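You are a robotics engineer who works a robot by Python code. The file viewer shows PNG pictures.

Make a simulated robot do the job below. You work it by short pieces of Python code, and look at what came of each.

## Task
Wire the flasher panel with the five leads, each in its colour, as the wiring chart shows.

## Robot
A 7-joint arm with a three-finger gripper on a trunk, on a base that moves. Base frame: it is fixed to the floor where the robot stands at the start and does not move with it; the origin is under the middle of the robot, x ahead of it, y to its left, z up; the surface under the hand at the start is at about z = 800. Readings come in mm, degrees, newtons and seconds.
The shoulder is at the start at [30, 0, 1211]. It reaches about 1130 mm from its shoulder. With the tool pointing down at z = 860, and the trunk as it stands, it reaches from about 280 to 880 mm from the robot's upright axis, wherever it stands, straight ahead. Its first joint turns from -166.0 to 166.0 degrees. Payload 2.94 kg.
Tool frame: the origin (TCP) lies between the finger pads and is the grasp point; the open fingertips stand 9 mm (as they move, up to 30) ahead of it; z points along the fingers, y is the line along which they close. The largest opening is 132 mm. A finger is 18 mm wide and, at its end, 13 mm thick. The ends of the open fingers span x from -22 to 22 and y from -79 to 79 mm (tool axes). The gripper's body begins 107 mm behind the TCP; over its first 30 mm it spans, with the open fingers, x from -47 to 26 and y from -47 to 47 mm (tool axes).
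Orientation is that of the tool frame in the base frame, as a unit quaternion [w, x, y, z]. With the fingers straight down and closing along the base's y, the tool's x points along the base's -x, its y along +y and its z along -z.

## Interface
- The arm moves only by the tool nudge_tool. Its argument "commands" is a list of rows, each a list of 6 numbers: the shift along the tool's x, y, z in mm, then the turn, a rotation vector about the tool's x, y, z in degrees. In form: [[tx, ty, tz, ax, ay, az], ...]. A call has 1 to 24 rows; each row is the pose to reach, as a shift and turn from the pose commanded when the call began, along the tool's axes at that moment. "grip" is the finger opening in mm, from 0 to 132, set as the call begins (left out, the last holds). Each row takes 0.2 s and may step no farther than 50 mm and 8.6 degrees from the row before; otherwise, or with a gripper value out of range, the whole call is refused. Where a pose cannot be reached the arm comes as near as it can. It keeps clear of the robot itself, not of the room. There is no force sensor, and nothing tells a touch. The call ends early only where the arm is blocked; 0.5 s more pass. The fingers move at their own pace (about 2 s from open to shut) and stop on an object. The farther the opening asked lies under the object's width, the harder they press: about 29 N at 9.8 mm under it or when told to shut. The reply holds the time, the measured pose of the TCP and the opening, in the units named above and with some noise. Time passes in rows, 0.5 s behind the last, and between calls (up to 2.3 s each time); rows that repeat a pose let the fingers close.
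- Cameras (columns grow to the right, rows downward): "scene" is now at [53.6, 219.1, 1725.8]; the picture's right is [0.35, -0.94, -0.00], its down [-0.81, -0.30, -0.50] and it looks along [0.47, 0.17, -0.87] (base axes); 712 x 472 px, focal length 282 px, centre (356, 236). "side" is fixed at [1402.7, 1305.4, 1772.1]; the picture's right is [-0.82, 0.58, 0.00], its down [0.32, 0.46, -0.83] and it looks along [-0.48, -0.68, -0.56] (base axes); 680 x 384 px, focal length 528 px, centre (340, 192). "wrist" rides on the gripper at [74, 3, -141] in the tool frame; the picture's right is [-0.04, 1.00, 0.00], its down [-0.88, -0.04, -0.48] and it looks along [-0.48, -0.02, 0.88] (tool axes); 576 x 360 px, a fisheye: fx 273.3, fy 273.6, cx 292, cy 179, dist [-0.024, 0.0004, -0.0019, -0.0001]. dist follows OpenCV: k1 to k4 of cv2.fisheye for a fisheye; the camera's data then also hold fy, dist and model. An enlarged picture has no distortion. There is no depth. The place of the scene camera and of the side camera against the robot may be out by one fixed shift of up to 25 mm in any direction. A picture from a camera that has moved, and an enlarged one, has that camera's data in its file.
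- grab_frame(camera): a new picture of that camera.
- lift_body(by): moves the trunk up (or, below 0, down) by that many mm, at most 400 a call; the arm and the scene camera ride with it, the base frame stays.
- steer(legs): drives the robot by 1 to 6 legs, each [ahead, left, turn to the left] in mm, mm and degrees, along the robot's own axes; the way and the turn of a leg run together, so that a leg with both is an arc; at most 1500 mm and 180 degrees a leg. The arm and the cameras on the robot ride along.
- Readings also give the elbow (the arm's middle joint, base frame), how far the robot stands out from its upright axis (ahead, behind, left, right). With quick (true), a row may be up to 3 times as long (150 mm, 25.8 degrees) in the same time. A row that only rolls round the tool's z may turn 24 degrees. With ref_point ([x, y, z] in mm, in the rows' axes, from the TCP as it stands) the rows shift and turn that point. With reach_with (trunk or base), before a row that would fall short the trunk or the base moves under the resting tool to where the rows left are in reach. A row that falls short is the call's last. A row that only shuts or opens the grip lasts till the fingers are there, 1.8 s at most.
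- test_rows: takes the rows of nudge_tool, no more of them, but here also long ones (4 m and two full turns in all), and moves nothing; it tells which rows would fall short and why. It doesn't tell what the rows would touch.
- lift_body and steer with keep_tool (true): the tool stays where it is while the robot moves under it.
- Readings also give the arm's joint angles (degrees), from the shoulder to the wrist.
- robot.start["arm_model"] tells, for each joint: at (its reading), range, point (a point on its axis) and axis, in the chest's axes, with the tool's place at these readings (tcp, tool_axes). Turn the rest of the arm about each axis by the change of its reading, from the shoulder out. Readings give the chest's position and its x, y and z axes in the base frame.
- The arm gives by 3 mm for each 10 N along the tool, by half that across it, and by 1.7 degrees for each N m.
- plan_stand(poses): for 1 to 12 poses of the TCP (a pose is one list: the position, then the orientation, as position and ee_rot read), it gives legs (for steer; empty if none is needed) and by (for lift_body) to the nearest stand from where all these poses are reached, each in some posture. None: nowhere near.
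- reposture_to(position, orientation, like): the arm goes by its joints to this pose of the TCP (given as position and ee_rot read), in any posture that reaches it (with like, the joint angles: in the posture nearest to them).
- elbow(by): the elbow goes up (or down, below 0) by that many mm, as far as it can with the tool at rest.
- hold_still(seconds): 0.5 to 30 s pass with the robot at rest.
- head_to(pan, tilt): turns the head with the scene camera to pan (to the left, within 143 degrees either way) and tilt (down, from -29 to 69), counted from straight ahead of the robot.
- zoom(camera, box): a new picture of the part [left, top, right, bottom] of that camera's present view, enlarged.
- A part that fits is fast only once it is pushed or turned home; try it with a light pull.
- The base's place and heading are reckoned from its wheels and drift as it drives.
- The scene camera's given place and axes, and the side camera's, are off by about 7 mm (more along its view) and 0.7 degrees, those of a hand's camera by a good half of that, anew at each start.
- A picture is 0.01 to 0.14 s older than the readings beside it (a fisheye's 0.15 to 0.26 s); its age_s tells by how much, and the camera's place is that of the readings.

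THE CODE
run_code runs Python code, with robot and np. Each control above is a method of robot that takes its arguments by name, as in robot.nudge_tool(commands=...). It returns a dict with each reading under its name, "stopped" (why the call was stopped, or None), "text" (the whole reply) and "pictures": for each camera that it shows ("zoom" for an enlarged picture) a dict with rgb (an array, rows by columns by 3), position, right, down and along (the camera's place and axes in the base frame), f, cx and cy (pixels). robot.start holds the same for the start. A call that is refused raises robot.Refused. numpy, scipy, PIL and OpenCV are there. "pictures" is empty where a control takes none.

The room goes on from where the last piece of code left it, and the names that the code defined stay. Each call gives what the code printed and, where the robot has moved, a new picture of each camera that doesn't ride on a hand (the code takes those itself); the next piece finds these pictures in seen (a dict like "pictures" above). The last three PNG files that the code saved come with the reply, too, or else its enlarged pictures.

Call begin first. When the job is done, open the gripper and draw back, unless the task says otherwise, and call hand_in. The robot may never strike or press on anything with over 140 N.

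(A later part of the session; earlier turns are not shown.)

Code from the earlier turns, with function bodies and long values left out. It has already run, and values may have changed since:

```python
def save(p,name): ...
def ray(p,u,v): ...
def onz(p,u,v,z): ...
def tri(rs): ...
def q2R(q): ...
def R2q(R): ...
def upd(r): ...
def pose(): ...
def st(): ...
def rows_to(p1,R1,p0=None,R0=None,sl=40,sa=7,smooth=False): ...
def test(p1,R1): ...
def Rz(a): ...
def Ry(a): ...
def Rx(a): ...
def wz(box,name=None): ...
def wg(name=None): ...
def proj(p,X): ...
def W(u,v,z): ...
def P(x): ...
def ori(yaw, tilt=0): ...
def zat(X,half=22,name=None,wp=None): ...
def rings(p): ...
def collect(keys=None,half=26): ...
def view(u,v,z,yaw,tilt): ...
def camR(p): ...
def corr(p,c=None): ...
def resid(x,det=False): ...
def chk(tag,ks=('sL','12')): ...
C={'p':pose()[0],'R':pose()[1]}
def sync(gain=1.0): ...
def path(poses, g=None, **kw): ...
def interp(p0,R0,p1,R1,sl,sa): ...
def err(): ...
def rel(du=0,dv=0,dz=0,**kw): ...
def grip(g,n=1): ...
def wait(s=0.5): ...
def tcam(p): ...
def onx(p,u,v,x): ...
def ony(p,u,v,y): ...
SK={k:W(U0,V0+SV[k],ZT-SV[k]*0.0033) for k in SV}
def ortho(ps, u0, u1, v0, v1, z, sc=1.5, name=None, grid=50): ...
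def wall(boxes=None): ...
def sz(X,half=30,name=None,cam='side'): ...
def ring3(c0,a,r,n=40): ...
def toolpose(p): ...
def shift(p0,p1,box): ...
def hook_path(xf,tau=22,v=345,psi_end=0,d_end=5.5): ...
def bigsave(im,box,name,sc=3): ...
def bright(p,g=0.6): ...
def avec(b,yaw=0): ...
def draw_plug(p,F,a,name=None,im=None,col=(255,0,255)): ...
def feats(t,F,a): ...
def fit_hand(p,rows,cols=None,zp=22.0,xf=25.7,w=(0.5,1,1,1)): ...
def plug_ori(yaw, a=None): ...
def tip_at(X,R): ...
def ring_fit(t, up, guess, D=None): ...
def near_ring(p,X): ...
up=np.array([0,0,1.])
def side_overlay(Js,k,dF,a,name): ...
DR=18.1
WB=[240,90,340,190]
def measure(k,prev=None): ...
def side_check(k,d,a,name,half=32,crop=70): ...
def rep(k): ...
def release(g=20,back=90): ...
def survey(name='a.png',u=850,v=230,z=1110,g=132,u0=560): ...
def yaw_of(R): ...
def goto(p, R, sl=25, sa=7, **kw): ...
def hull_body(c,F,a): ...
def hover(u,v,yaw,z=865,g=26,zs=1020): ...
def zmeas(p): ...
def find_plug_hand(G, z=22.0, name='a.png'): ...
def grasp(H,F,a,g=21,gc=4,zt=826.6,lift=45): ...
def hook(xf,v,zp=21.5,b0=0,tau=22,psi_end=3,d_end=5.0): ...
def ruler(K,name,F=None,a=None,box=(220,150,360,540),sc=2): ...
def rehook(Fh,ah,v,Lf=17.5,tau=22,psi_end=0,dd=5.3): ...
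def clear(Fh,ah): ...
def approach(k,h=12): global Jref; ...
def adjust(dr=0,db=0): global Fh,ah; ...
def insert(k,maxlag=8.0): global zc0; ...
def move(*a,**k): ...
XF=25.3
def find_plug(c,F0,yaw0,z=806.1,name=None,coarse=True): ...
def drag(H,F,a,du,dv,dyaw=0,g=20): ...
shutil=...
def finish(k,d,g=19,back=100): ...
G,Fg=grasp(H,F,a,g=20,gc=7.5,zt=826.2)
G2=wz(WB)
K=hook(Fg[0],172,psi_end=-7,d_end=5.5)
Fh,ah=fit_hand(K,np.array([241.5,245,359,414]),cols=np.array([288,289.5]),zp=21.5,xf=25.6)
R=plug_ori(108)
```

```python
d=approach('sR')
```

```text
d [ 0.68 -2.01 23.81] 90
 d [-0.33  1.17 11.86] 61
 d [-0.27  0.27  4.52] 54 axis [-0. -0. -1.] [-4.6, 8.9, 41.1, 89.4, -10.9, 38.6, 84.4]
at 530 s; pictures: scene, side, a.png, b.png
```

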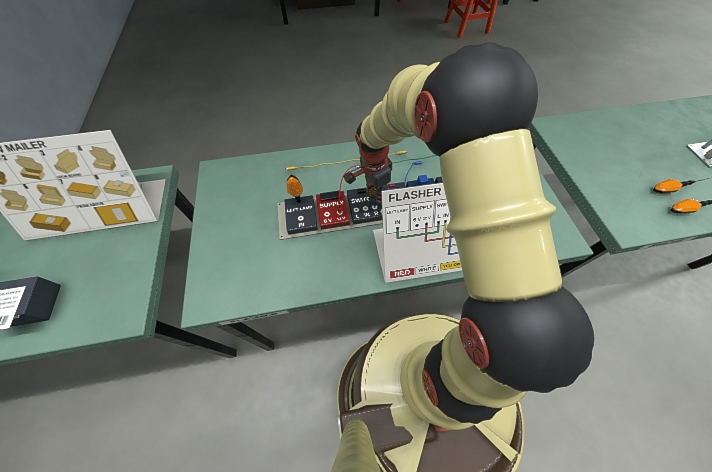

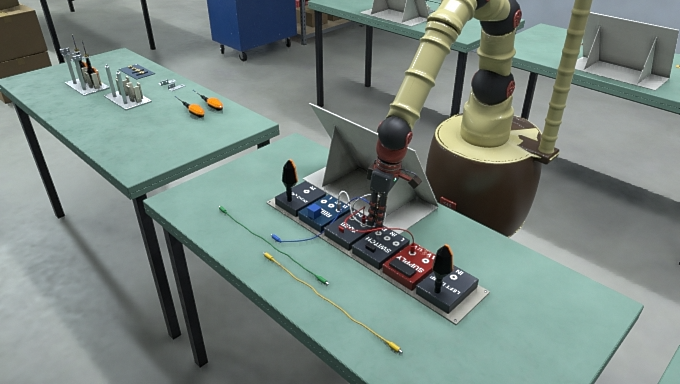

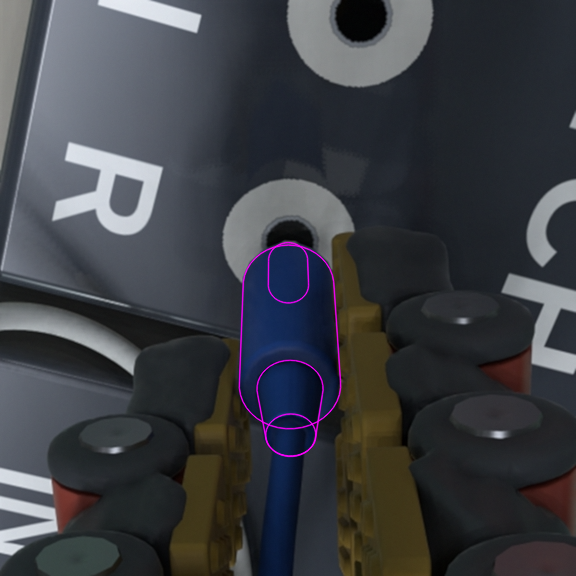

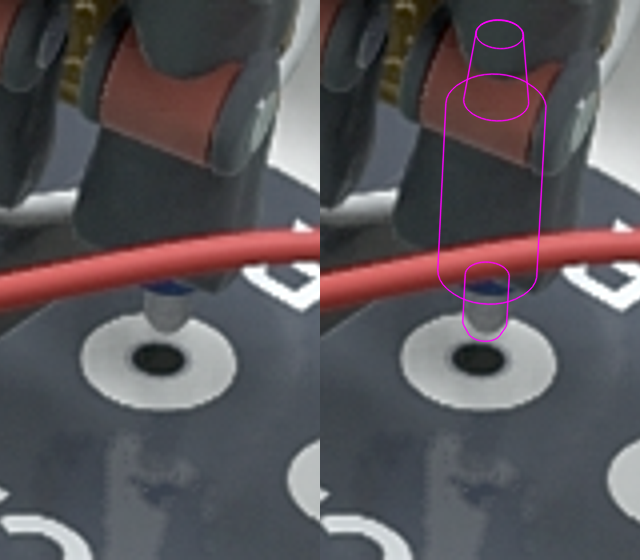

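```python
adjust(-1.2,0)
d=insert('sR')
```

```text
d [-0.49 -0.06  2.67] 52
cmd -1.8 [-0.02 -0.04 -1.28] 51 [-0.03  0.31 -0.3 ] [-0.19  0.3   0.84] 11.4
cmd -4.3 [ 0.02 -0.07 -3.21] 49 [ 0.47 -0.81  0.3 ] [-0.31  0.28  0.81] 11.4
cmd -6.8 [ 0.02 -0.12 -4.24] 49 [0.93 0.53 2.5 ] [-0.31  0.23  0.8 ] 11.4
cmd -9.3 [ 0.04 -0.14 -5.36] 48 [ 0.48 -0.2   3.1 ] [-0.38  0.29  0.79] 11.4
cmd -11.8 [ 0.06 -0.2  -9.57] 45 [1.36 0.65 1.4 ] [-0.51  0.42  0.75] 11.4
cmd -13.6 [ 0.07 -0.21 -9.6 ] 45 [1.36 0.65 3.2 ] [-0.49  0.31  0.75] 11.4
 bottomed
at 539 s; pictures: scene, side, a.png, b.png
```

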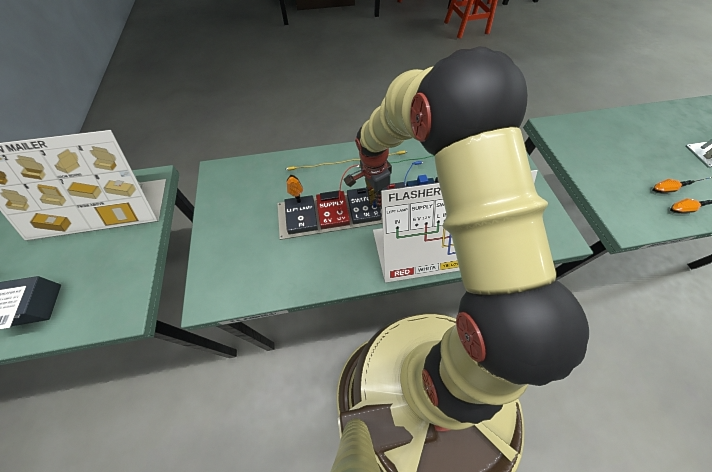

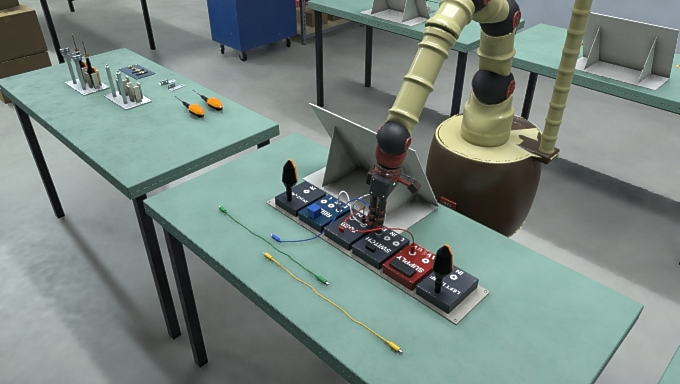

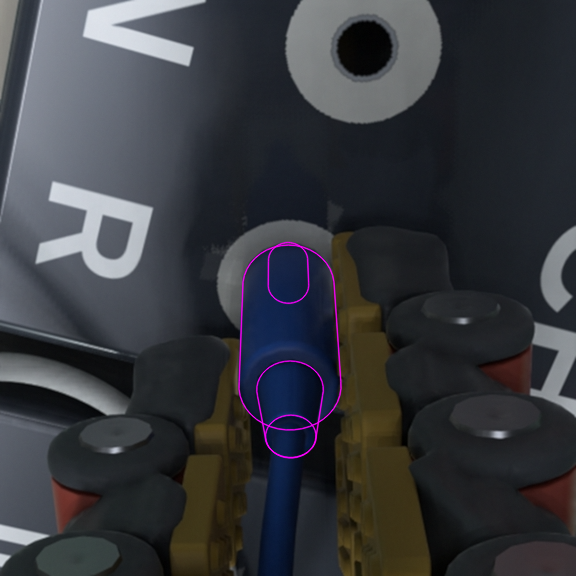

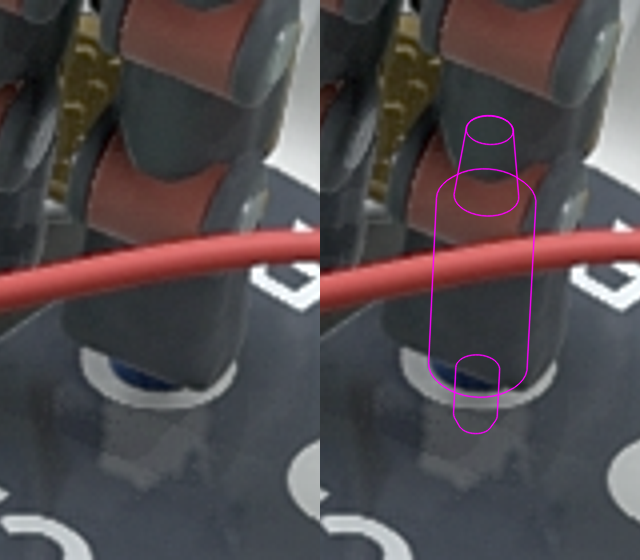

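```python
finish('sR',d,back=120)
ps=survey(u=880,z=1130); sz(W(760,200,850),65,'b.png');
```

```text
cmd -8.1 [ 0.06 -0.17 -9.49] 45 [ 1.26  0.67 -2.35] [-0.3   0.34  0.74] 11.4
at 551 s; pictures: scene, side, a.png, b.png
```

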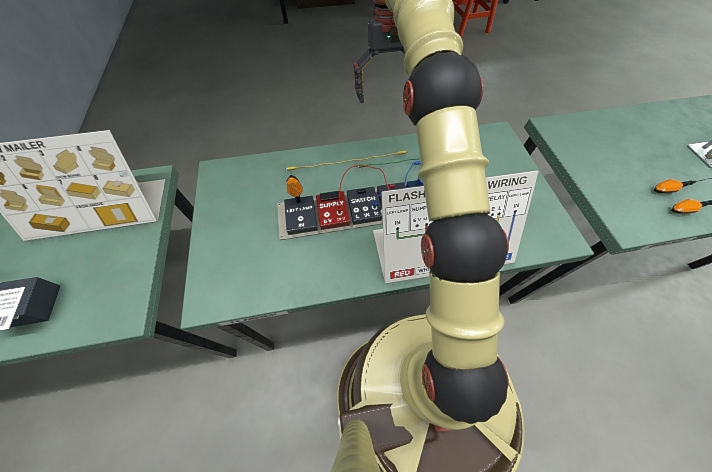

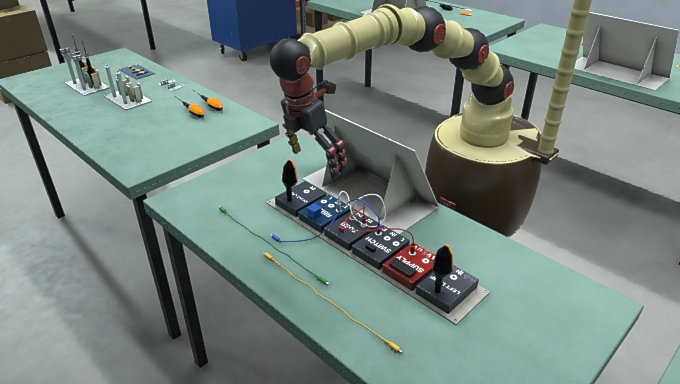

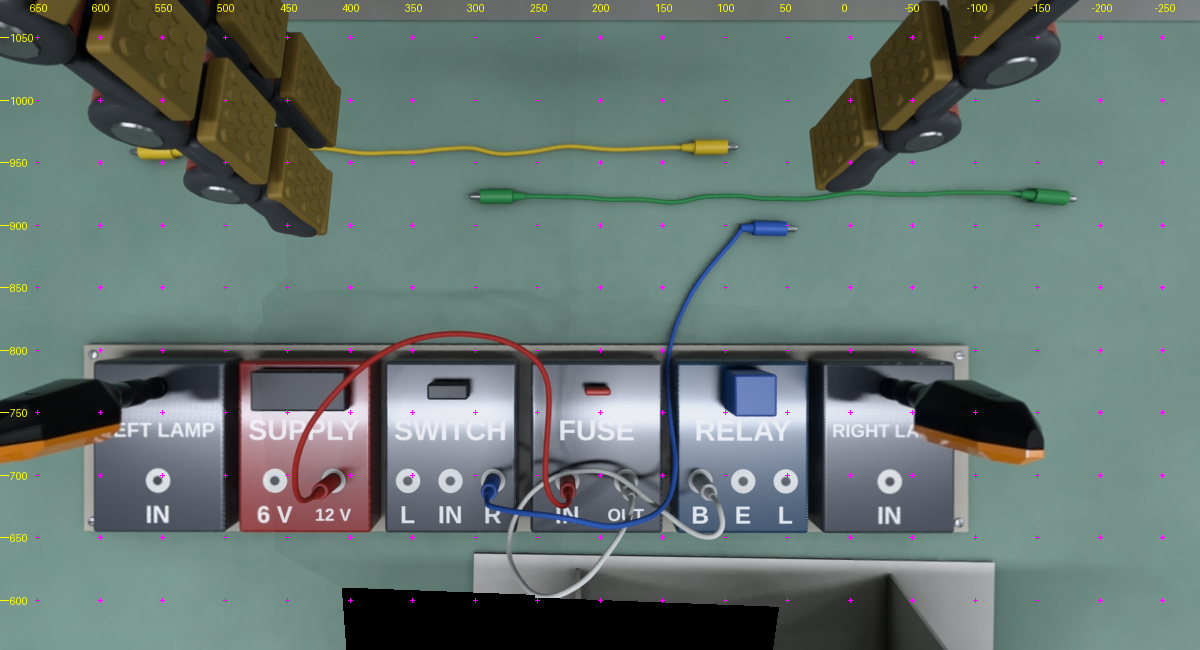

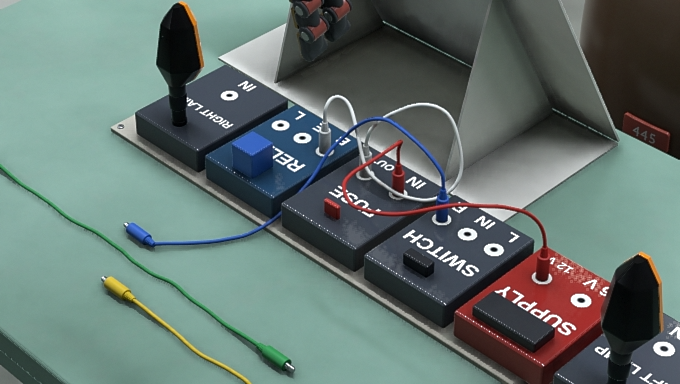

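```python
def drag(H,F,a,du,dv,dyaw=0,g=20,xf=17):
    pt,Rt=toolpose(H); dy=np.degrees(np.arctan2(a[1],a[0])-np.arctan2(Rt[1,0],Rt[0,0])); dy=(dy+180)%360-180
    d=F-xf*a-pt; d[2]=0
    move(C['p']+d,Rz(dy)@C['R'],sl=5,sa=4); rel(dz=838-zmeas(H),sl=8,g=g); wait(); H=wz(WB); rel(dz=833.0-zmeas(H),sl=3); grip(13); wait()
    move(C['p']+W(du,dv,0),Rz(dyaw)@C['R'],sl=3,sa=3); wait(); wz(WB,'b.png'); grip(24); rel(dz=31,sl=8); move(C['p']-(XF-xf)*(Rz(dyaw)@a)); wait()
    F0=F-xf*a+W(du,dv,0)+xf*(Rz(dyaw)@a); H=wz([240,80,340,180]); F,a,q=find_plug(corr(H),F0,np.degrees(np.arctan2(*P(a)[1::-1]))+dyaw,name='a.png'); print('plug',P(F),np.degrees(np.arctan2(*P(a)[1::-1]))%360,q)
    return H,F,a
H,F,a=hover(898,51,270,g=24,zs=1030); st(); shutil.copy('a.png','c.png')
H,F,a=drag(H,F,a,-14,10,28)
```

```text
plug [896.15  51.11 806.1 ] 268.4833599551743 q 0.6754451982829879
t 558.1 p [869.5, 246.2, 862.5] q [0.002, 0.772, -0.635, 0.002] open 24.0 J [14.1, 46.3, 22.6, 51.6, -0.2, 59.0, -104.7] elb [483.8, 272.8, 1309.8] base [71.6, 289.2, 10.4] stop None
plug [893.16  55.1  806.1 ] 293.39802447664835 0.7040484990155678
at 569 s; pictures: scene, side, c.png, b.png, a.png
```

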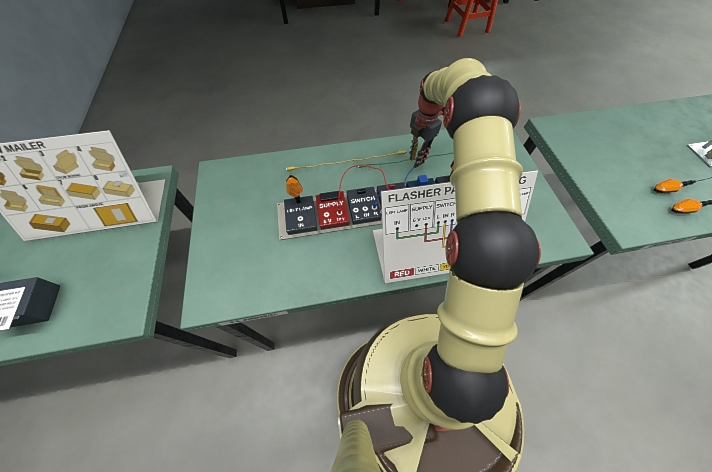

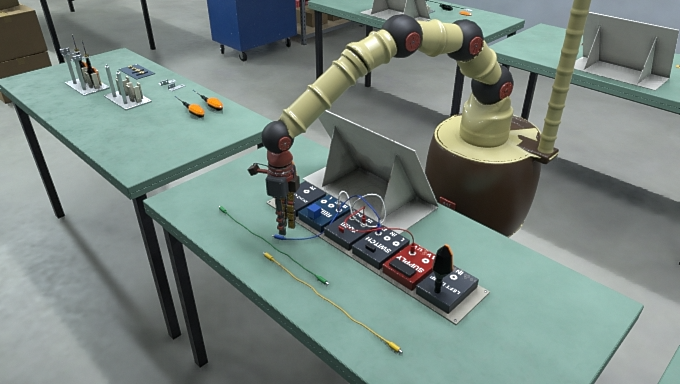

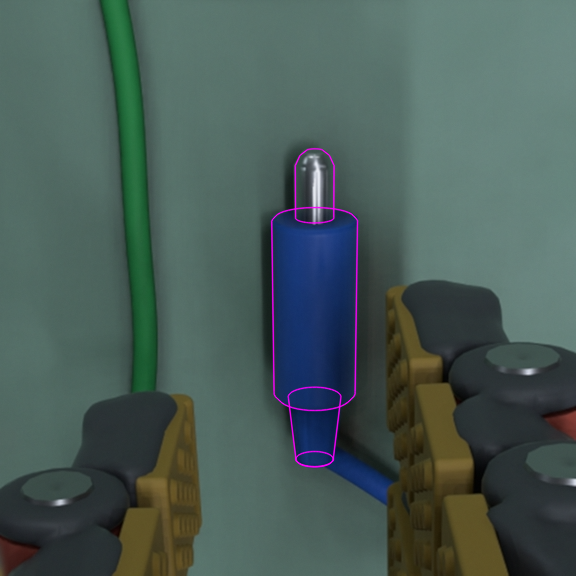

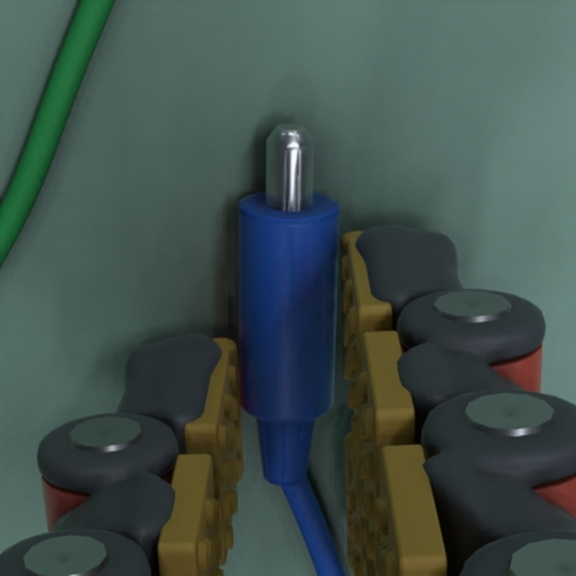

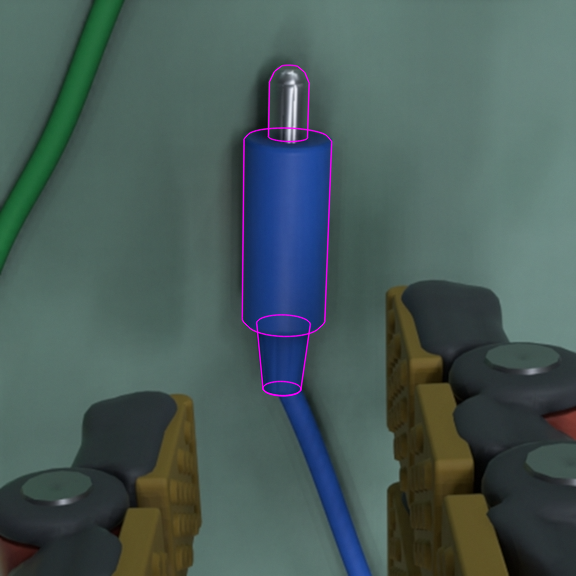

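```python
Fb,yb=P(F),np.degrees(np.arctan2(*P(a)[1::-1]))%360
move(np.r_[C['p'][:2],1010],sl=20); move(W(828,120,1030),ori(180,0)); wait()
L1=corr(wz([70,20,230,180],'a.png')); print(P(L1['position']))
move(W(760,-15,1090),ori(180,-10)); wait(); L2=corr(wz([210,0,370,160],'b.png')); print(P(L2['position']))
move(W(690,60,1160),ori(180,-10)); wait(); L3=corr(wz([160,0,380,200],'c.png')); print(P(L3['position']))
```

```text
[ 752.21  123.11 1172.91]
[ 709.07  -11.94 1242.49]
[ 639.4    65.24 1312.41]
at 580 s; pictures: scene, side, a.png, b.png, c.png
```

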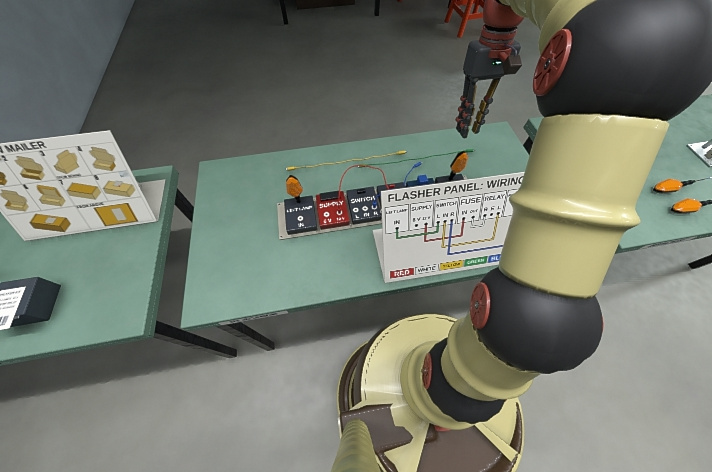

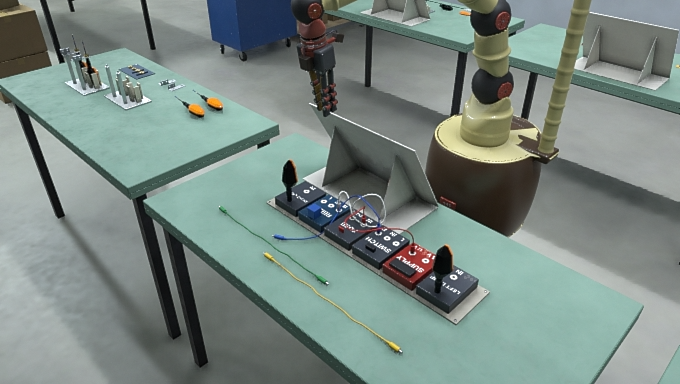

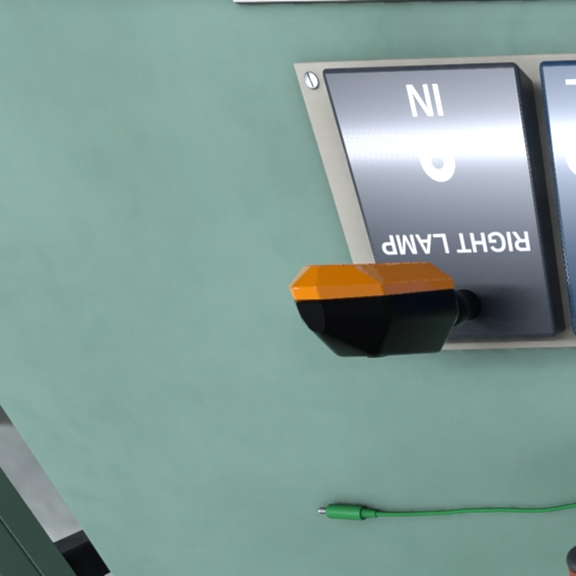

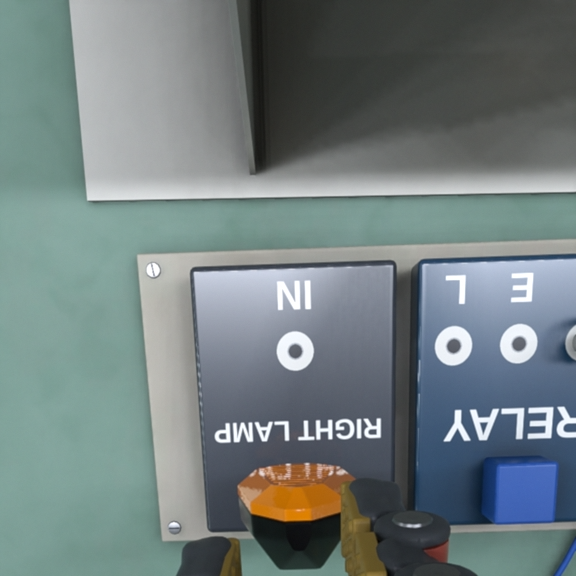

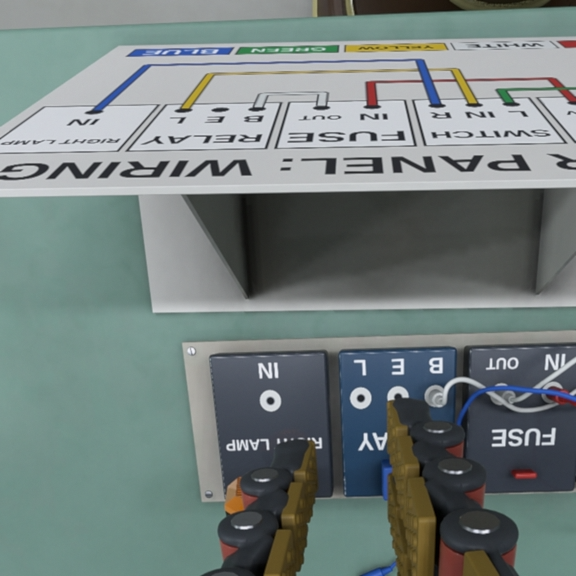

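```python
print('lamp near face',P(onz(L1,380,264,940)),'far',P(onz(L1,370,357,940)))
X,e=tri([ray(L1,292,290),ray(L2,298,519)]); print('lamp top',P(X),e)
print('lamp sides',P(onz(L2,238,495,935)))
for z in (1050,1065,1080): print('chart edge',P(onz(L3,200,193,z)))
move(W(850,70,1100),ori(240,0)); H,F,a=hover(Fb[0],Fb[1],yb,g=24,zs=1030)
G,Fg=grasp(H,F,a,g=20,gc=7.5,zt=826.2)
```

```text
lamp near face [752.    -5.16 940.  ] far [787.32 -20.81 940.  ]
lamp top [758.82 -13.87 982.31] [0.14, 0.14]
lamp sides [757.44 -37.64 935.  ]
chart edge [ 586.08   -0.74 1050.  ]
chart edge [ 589.13    3.03 1065.  ]
chart edge [ 592.17    6.81 1080.  ]
plug [892.9   55.79 806.1 ] 293.3063068329026 q 0.6699192900014979
 off [ 0.61 -1.47  0.01] z 836.0 q 0.64
 off [ 0.17  1.4  -0.01] z 831.1 q 0.64
 z 829.6 827.1 [-1.3 -0.8 -0.7]
 open 11.3 827.6
 lifted 6 11.3 [-0.13  0.05  0.99]
 lifted 11.3 [-0.16  0.02  0.91]
 in hand [25.31  0.05 22.  ] q 0.58
at 599 s; pictures: scene, side, a.png
```

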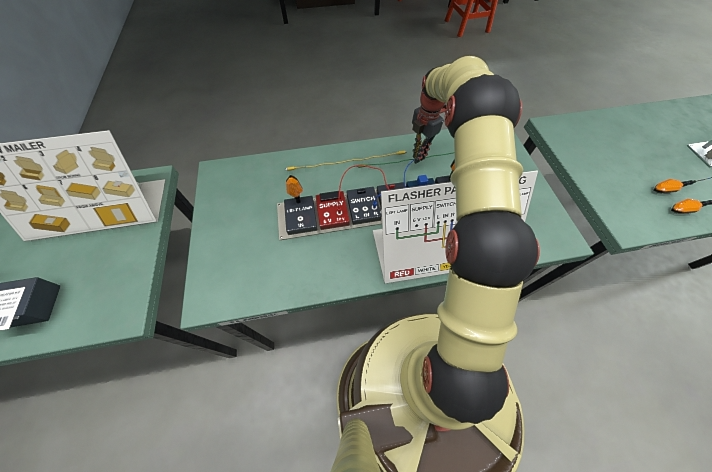

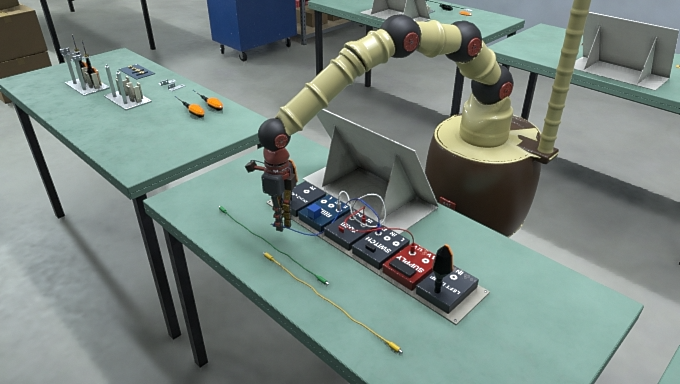

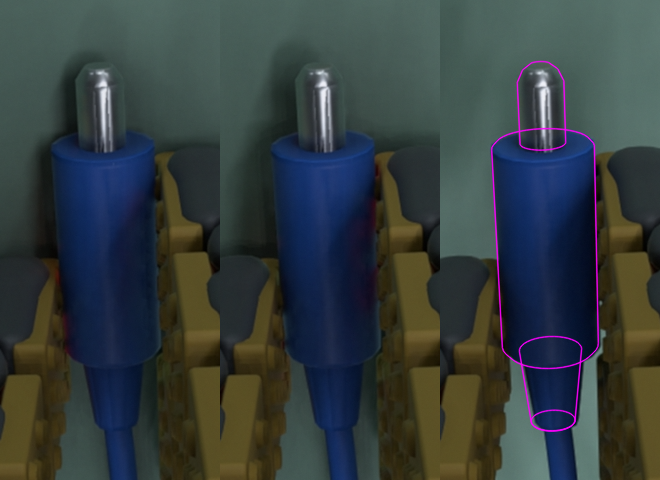

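```python
move(W(885,120,905),ori(240,0),sl=12,sa=6,hold=0); move(W(865,172,905),ori(180,15),sl=12,sa=6); sz(W(800,200,860),70,'c.png')
K=hook(Fg[0],172,psi_end=-3,d_end=5.5); st(); ruler(K,'a.png'); sz(pose()[0]-[0,0,25],70,'b.png');
```

```text
off [ 0.82 -0.55 -0.48] [ 0.44  1.19 -1.96]
 opening 12.0 [ 1.56  0.33 -0.58]
 opening 11.6
t 617.0 p [760.1, 321.7, 909.6] q [0.188, -0.094, 0.978, 0.018] open 11.6 J [9.7, 12.6, 38.4, 87.0, 10.9, 20.7, -19.8] elb [349.7, 299.9, 1439.6] base [71.6, 289.2, 10.4] stop None
at 617 s; pictures: scene, side, c.png, a.png, b.png
```

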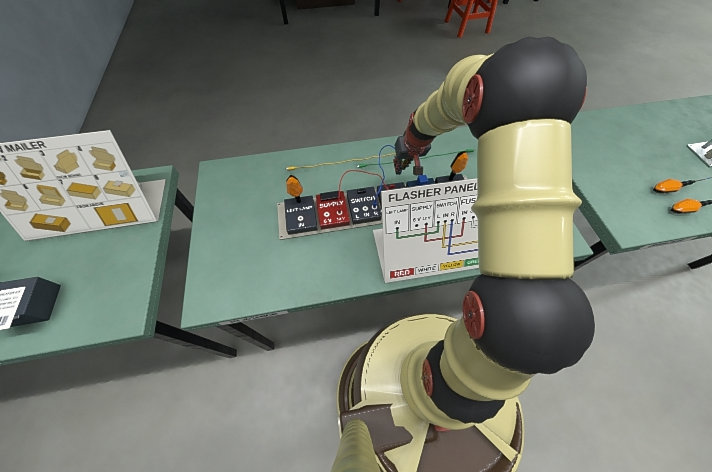

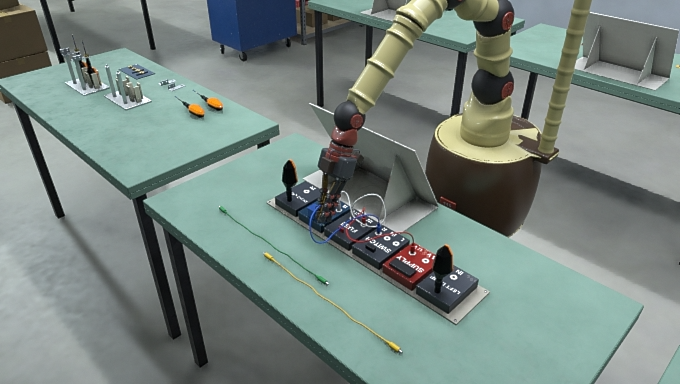

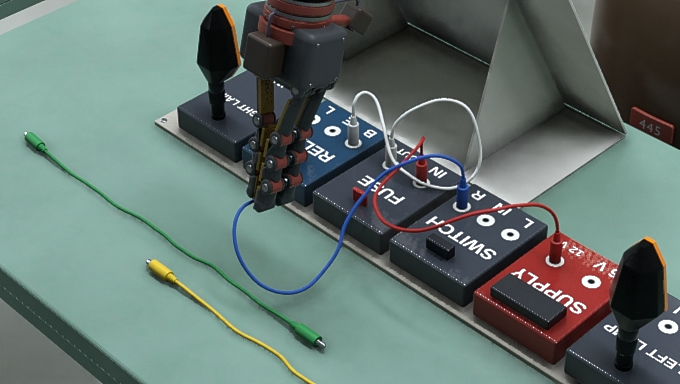

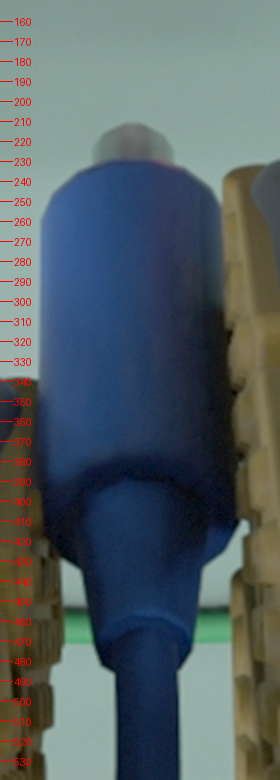

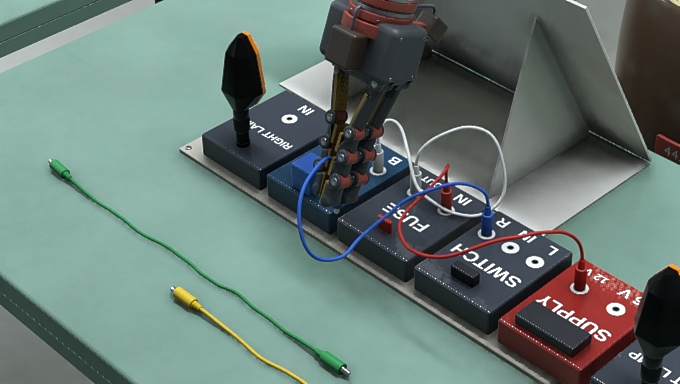

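```python
Fh,ah=fit_hand(K,np.array([211,228.5,387,457]),cols=np.array([286,289]),zp=21.0,xf=25.3); print(clear(Fh,ah)); ruler(K,'c.png',Fh,ah)
move(tip_at(W(800,140,900),plug_ori(215)),plug_ori(215),sl=12,sa=5,hold=0)
R=plug_ori(243); move(tip_at(W(735,80,895),R),R,sl=10,sa=5,hold=0); move(tip_at(W(704,45,885),R),R,sl=8,hold=0); wait(); st(); sz(W(700,60,960),85,'a.png')
move(tip_at(SK['RL']+[0,0,35],R),R,sl=6); wait(); st(); sz(W(700,60,960),85,'b.png');
```

```text
fit [14.78 38.38 68.99 -0.08 -0.66] res [-0.89  0.6  -0.05 -0.11 -0.17 -0.04 -0.22  0.03 -0.02] pivot [ 8.04  0.13 20.83]
7.473768510220048
t 624.2 p [684.5, 177.8, 932.2] q [0.143, -0.59, 0.786, 0.115] open 11.6 J [31.3, 12.8, 41.4, 77.1, 26.3, 54.0, -111.3] elb [341.9, 205.0, 1428.4] base [71.6, 289.2, 10.4] stop None
t 627.5 p [694.6, 118.0, 920.6] q [0.143, -0.59, 0.786, 0.115] open 11.6 J [35.9, 18.6, 39.7, 71.7, 25.1, 56.7, -114.5] elb [358.8, 171.4, 1406.7] base [71.6, 289.2, 10.4] stop None
at 627 s; pictures: scene, side, c.png, a.png, b.png
```

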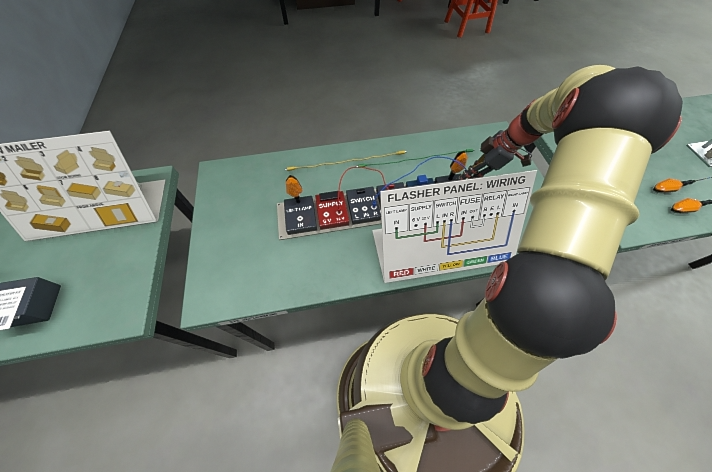

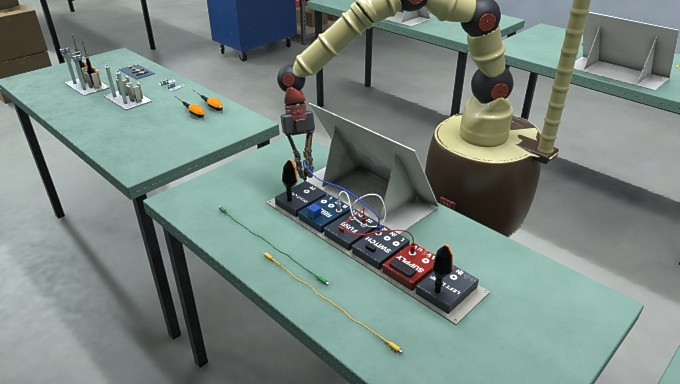

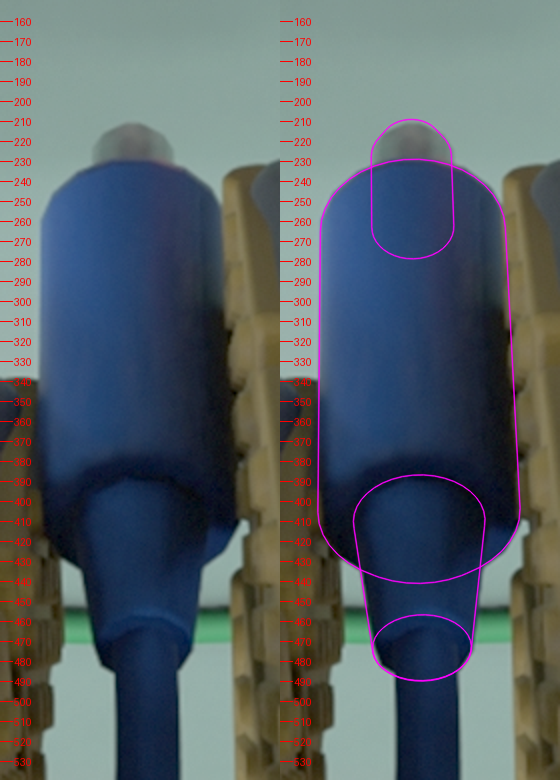

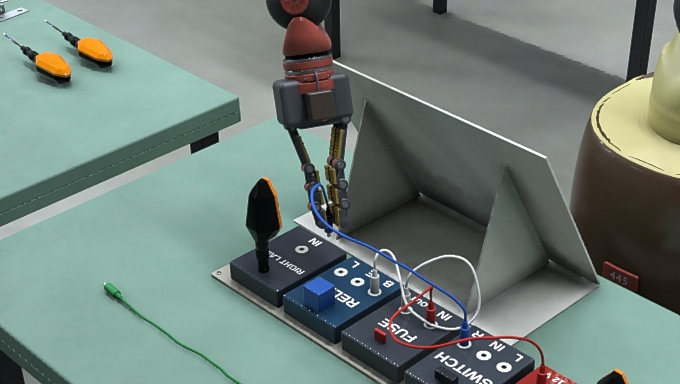

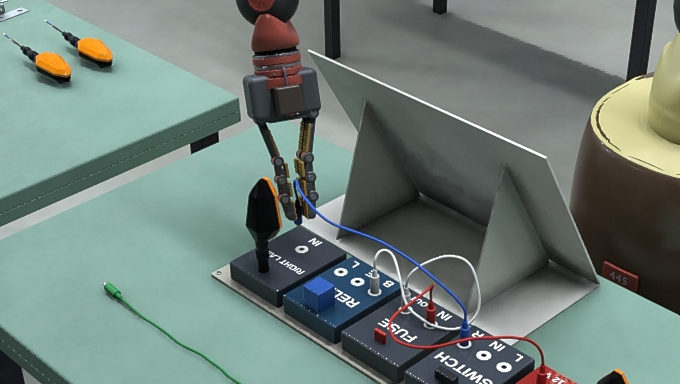

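```python
d=approach('RL'); sz(W(700,0,950),60,'c.png');
```

```text
d [ 3.03 -1.22 23.88] 90
 d [-0.42 -0.7  12.13] 83
 d [ 0.13 -0.11  4.98] 75 axis [-0.  0. -1.] [35.9, 20.0, 41.1, 71.7, 25.9, 54.1, -116.0]
at 632 s; pictures: scene, side, a.png, b.png, c.png
```

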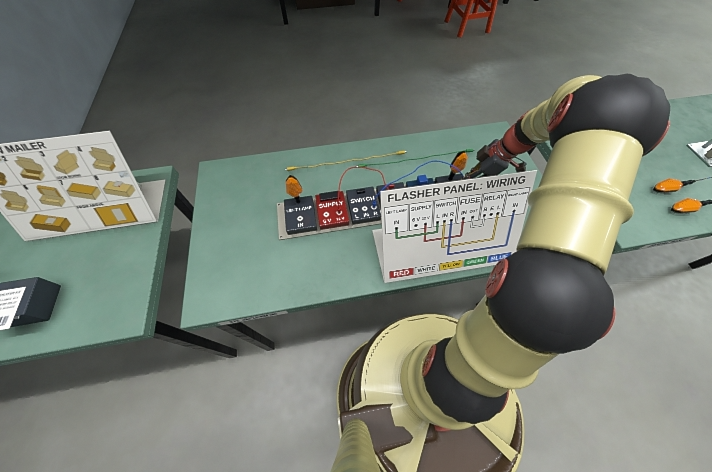

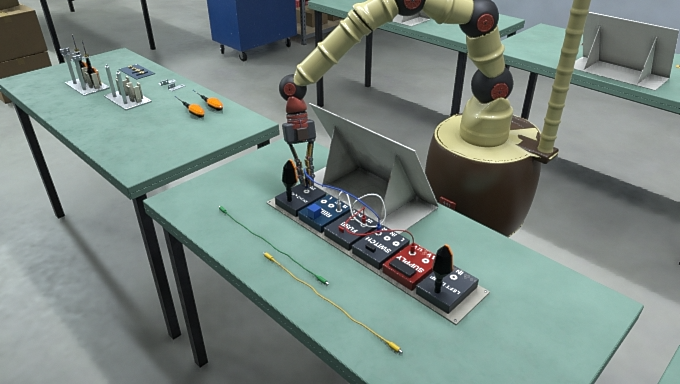

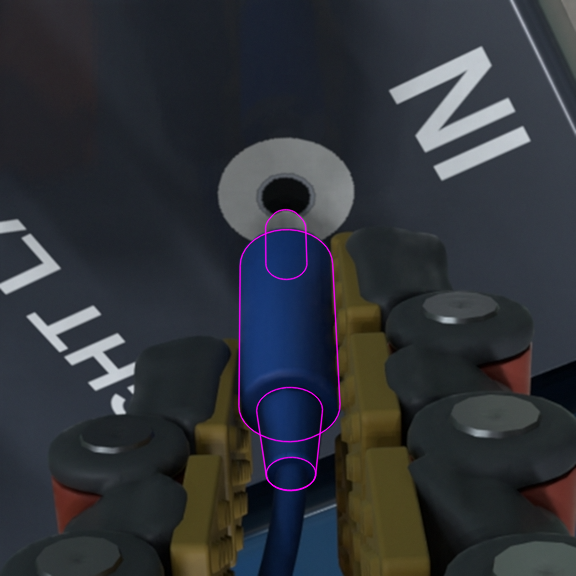

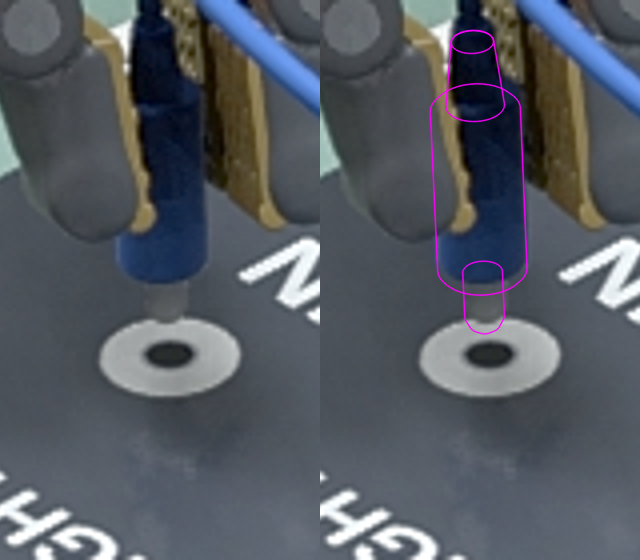

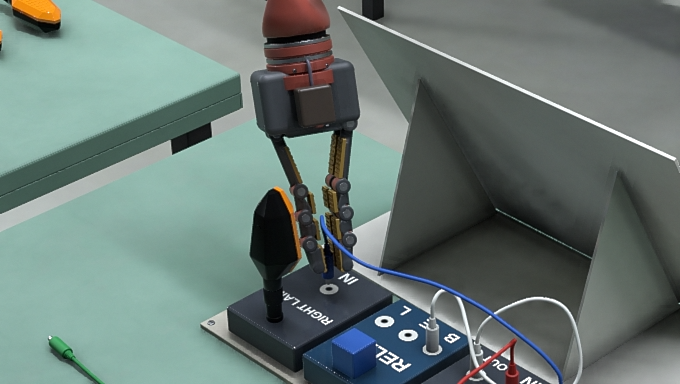

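```python
adjust(-1.3,0)
d=insert('RL')
```

```text
d [-0.66 -0.15  2.5 ] 67
cmd -1.8 [-0.13 -0.27 -1.16] 58 [-0.34 -1.24  0.71] [-0.03  0.14  0.99] 11.6
cmd -4.3 [-0.06 -0.23 -2.97] 57 [ 0.57 -2.33  0.61] [-0.02  0.19  0.99] 11.6
cmd -6.8 [-0.04 -0.24 -4.18] 54 [ 1.67 -1.93  2.41] [0.07 0.19 0.99] 11.6
cmd -9.3 [-0.01 -0.23 -4.9 ] 53 [ 0.29 -1.67  4.81] [0.1  0.21 0.99] 11.6
cmd -11.8 [ 0.06 -0.12 -8.71] 48 [ 1.57 -1.4   2.71] [0.14 0.36 0.98] 11.6
cmd -13.6 [ 0.05 -0.12 -9.06] 48 [ 1.53 -1.6   4.11] [0.19 0.39 0.98] 11.6
cmd -15.4 [-0.03 -0.24 -8.91] 48 [ 1.65 -1.52  5.91] [0.22 0.43 0.98] 11.6
 bottomed
at 642 s; pictures: scene, side, a.png, b.png
```

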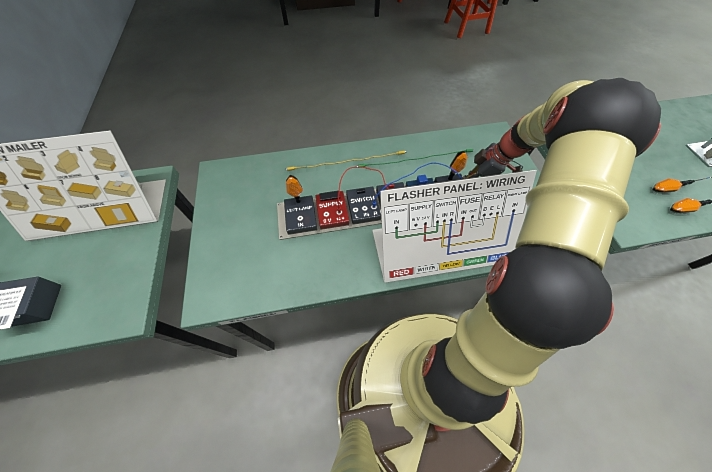

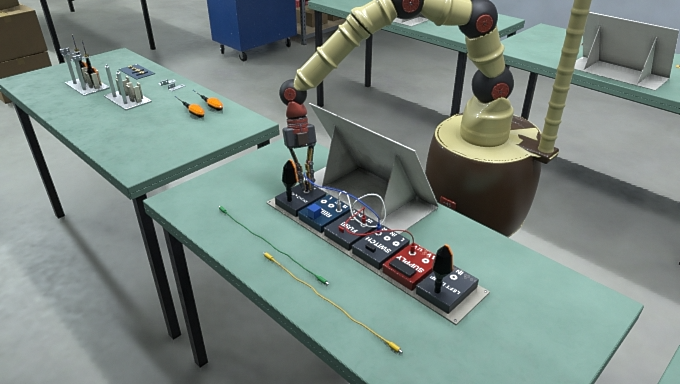

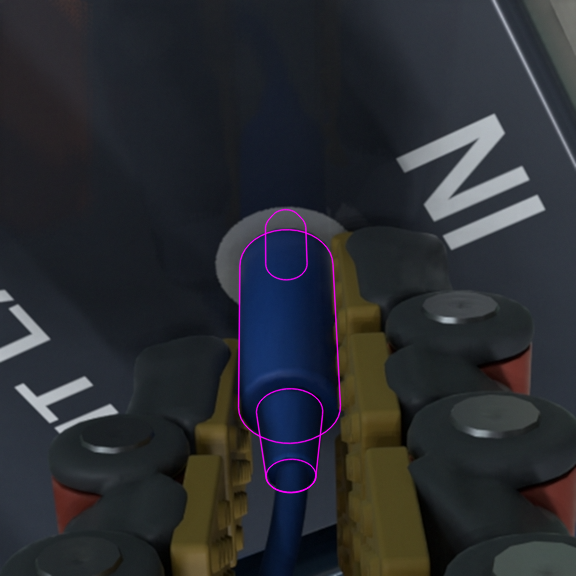

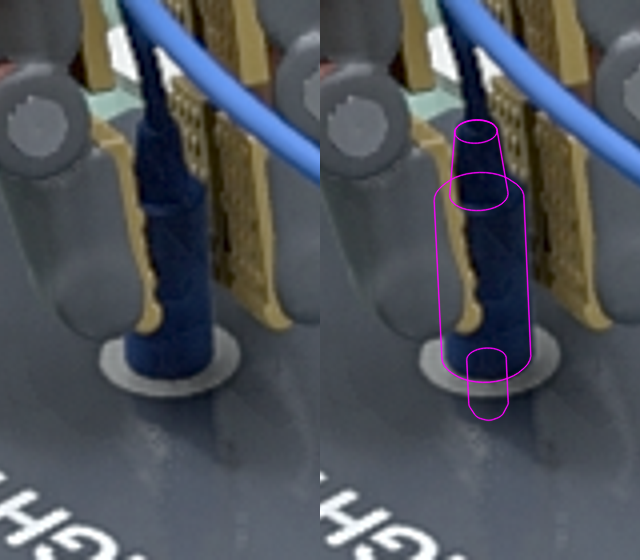

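```python
finish('RL',d,g=18,back=40); rel(du=8,dz=110,sl=15)
ps=survey(u=880,z=1130); sz(W(720,150,870),60,'b.png');
```

```text
cmd -7.3 [-16.21 -26.23  29.26] 20 [ 1.27 -1.35 -2.24] [-0.02  0.51  0.98] 11.6
Traceback (most recent call last):
  File "code77", line 2, in <module>
    finish('RL',d,g=18,back=40); rel(du=8,dz=110,sl=15)
    ~~~~~~^^^^^^^^^^^^^^^^^^^^^
  File "code61", line 5, in finish
    if d2[2]-z>0.6: raise RuntimeError('came up on the pull')
                    ^^^^^^^^^^^^^^^^^^^^^^^^^^^^^^^^^^^^^^^^^
RuntimeError: came up on the pull
at 644 s; pictures: scene, side, 1141_zoom.png
```

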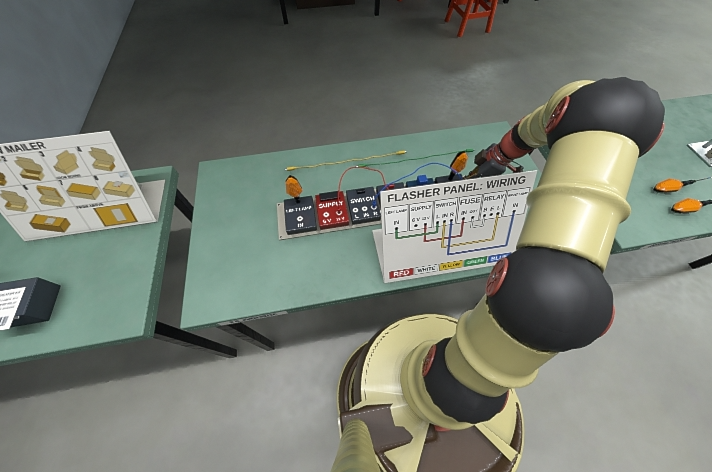

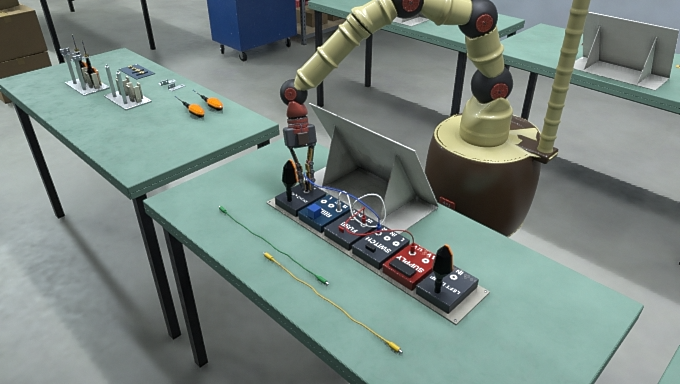

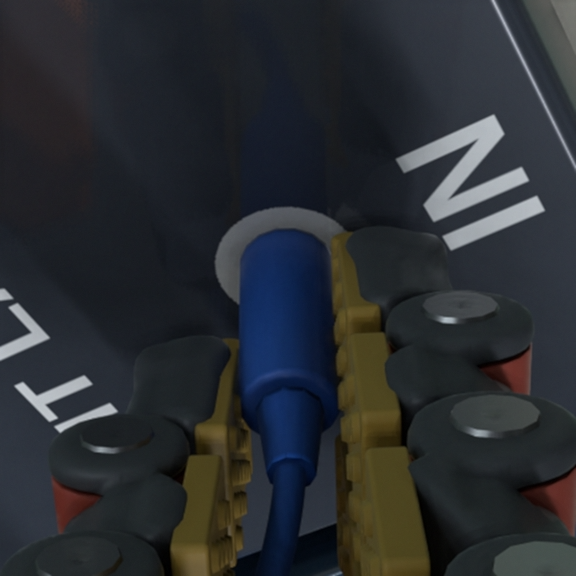

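```python
LASTX={}
def measure(k,prev=None):
    J=wz(WB); c=corr(J); uv=near_ring(c,SK[k]); gs=[SK[k]]
    if uv is not None and np.linalg.norm(onz(c,*uv,SK[k][2])-SK[k])<5: gs.append(onz(c,*uv,SK[k][2]))
    if k in LASTX: gs.append(LASTX[k])
    gs+= [SK[k]+W(i,j,0) for i,j in ((1.5,0),(-1.5,0),(0,1.5),(0,-1.5))]
    best=None
    for g in gs:
        try: X,_,n=ring_fit(c,up,g,DR)
        except Exception as e: continue
        if np.linalg.norm(X-SK[k])<6 and (best is None or n>best[1]): best=(X,n)
    X,n=best; LASTX[k]=X; pt,Rt=toolpose(J); d=pt+Rt@(Fh+9*ah)-X
    return J,d,n,Rt@ah,X
J,d2,n,a,X=rep('RL')
if abs(d2[2]-d[2])<0.6:
    rel(dz=-2.2,sl=1.5); release(18,40); rel(du=8,dz=110,sl=15)
    ps=survey(u=880,z=1130); sz(W(720,150,870),60,'b.png');
```

```text
cmd -7.3 [-0.01 -0.18 -8.95] 48 [ 1.27 -1.35 -2.24] [-0.01  0.51  0.98] 11.6
at 657 s; pictures: scene, side, a.png, b.png
```

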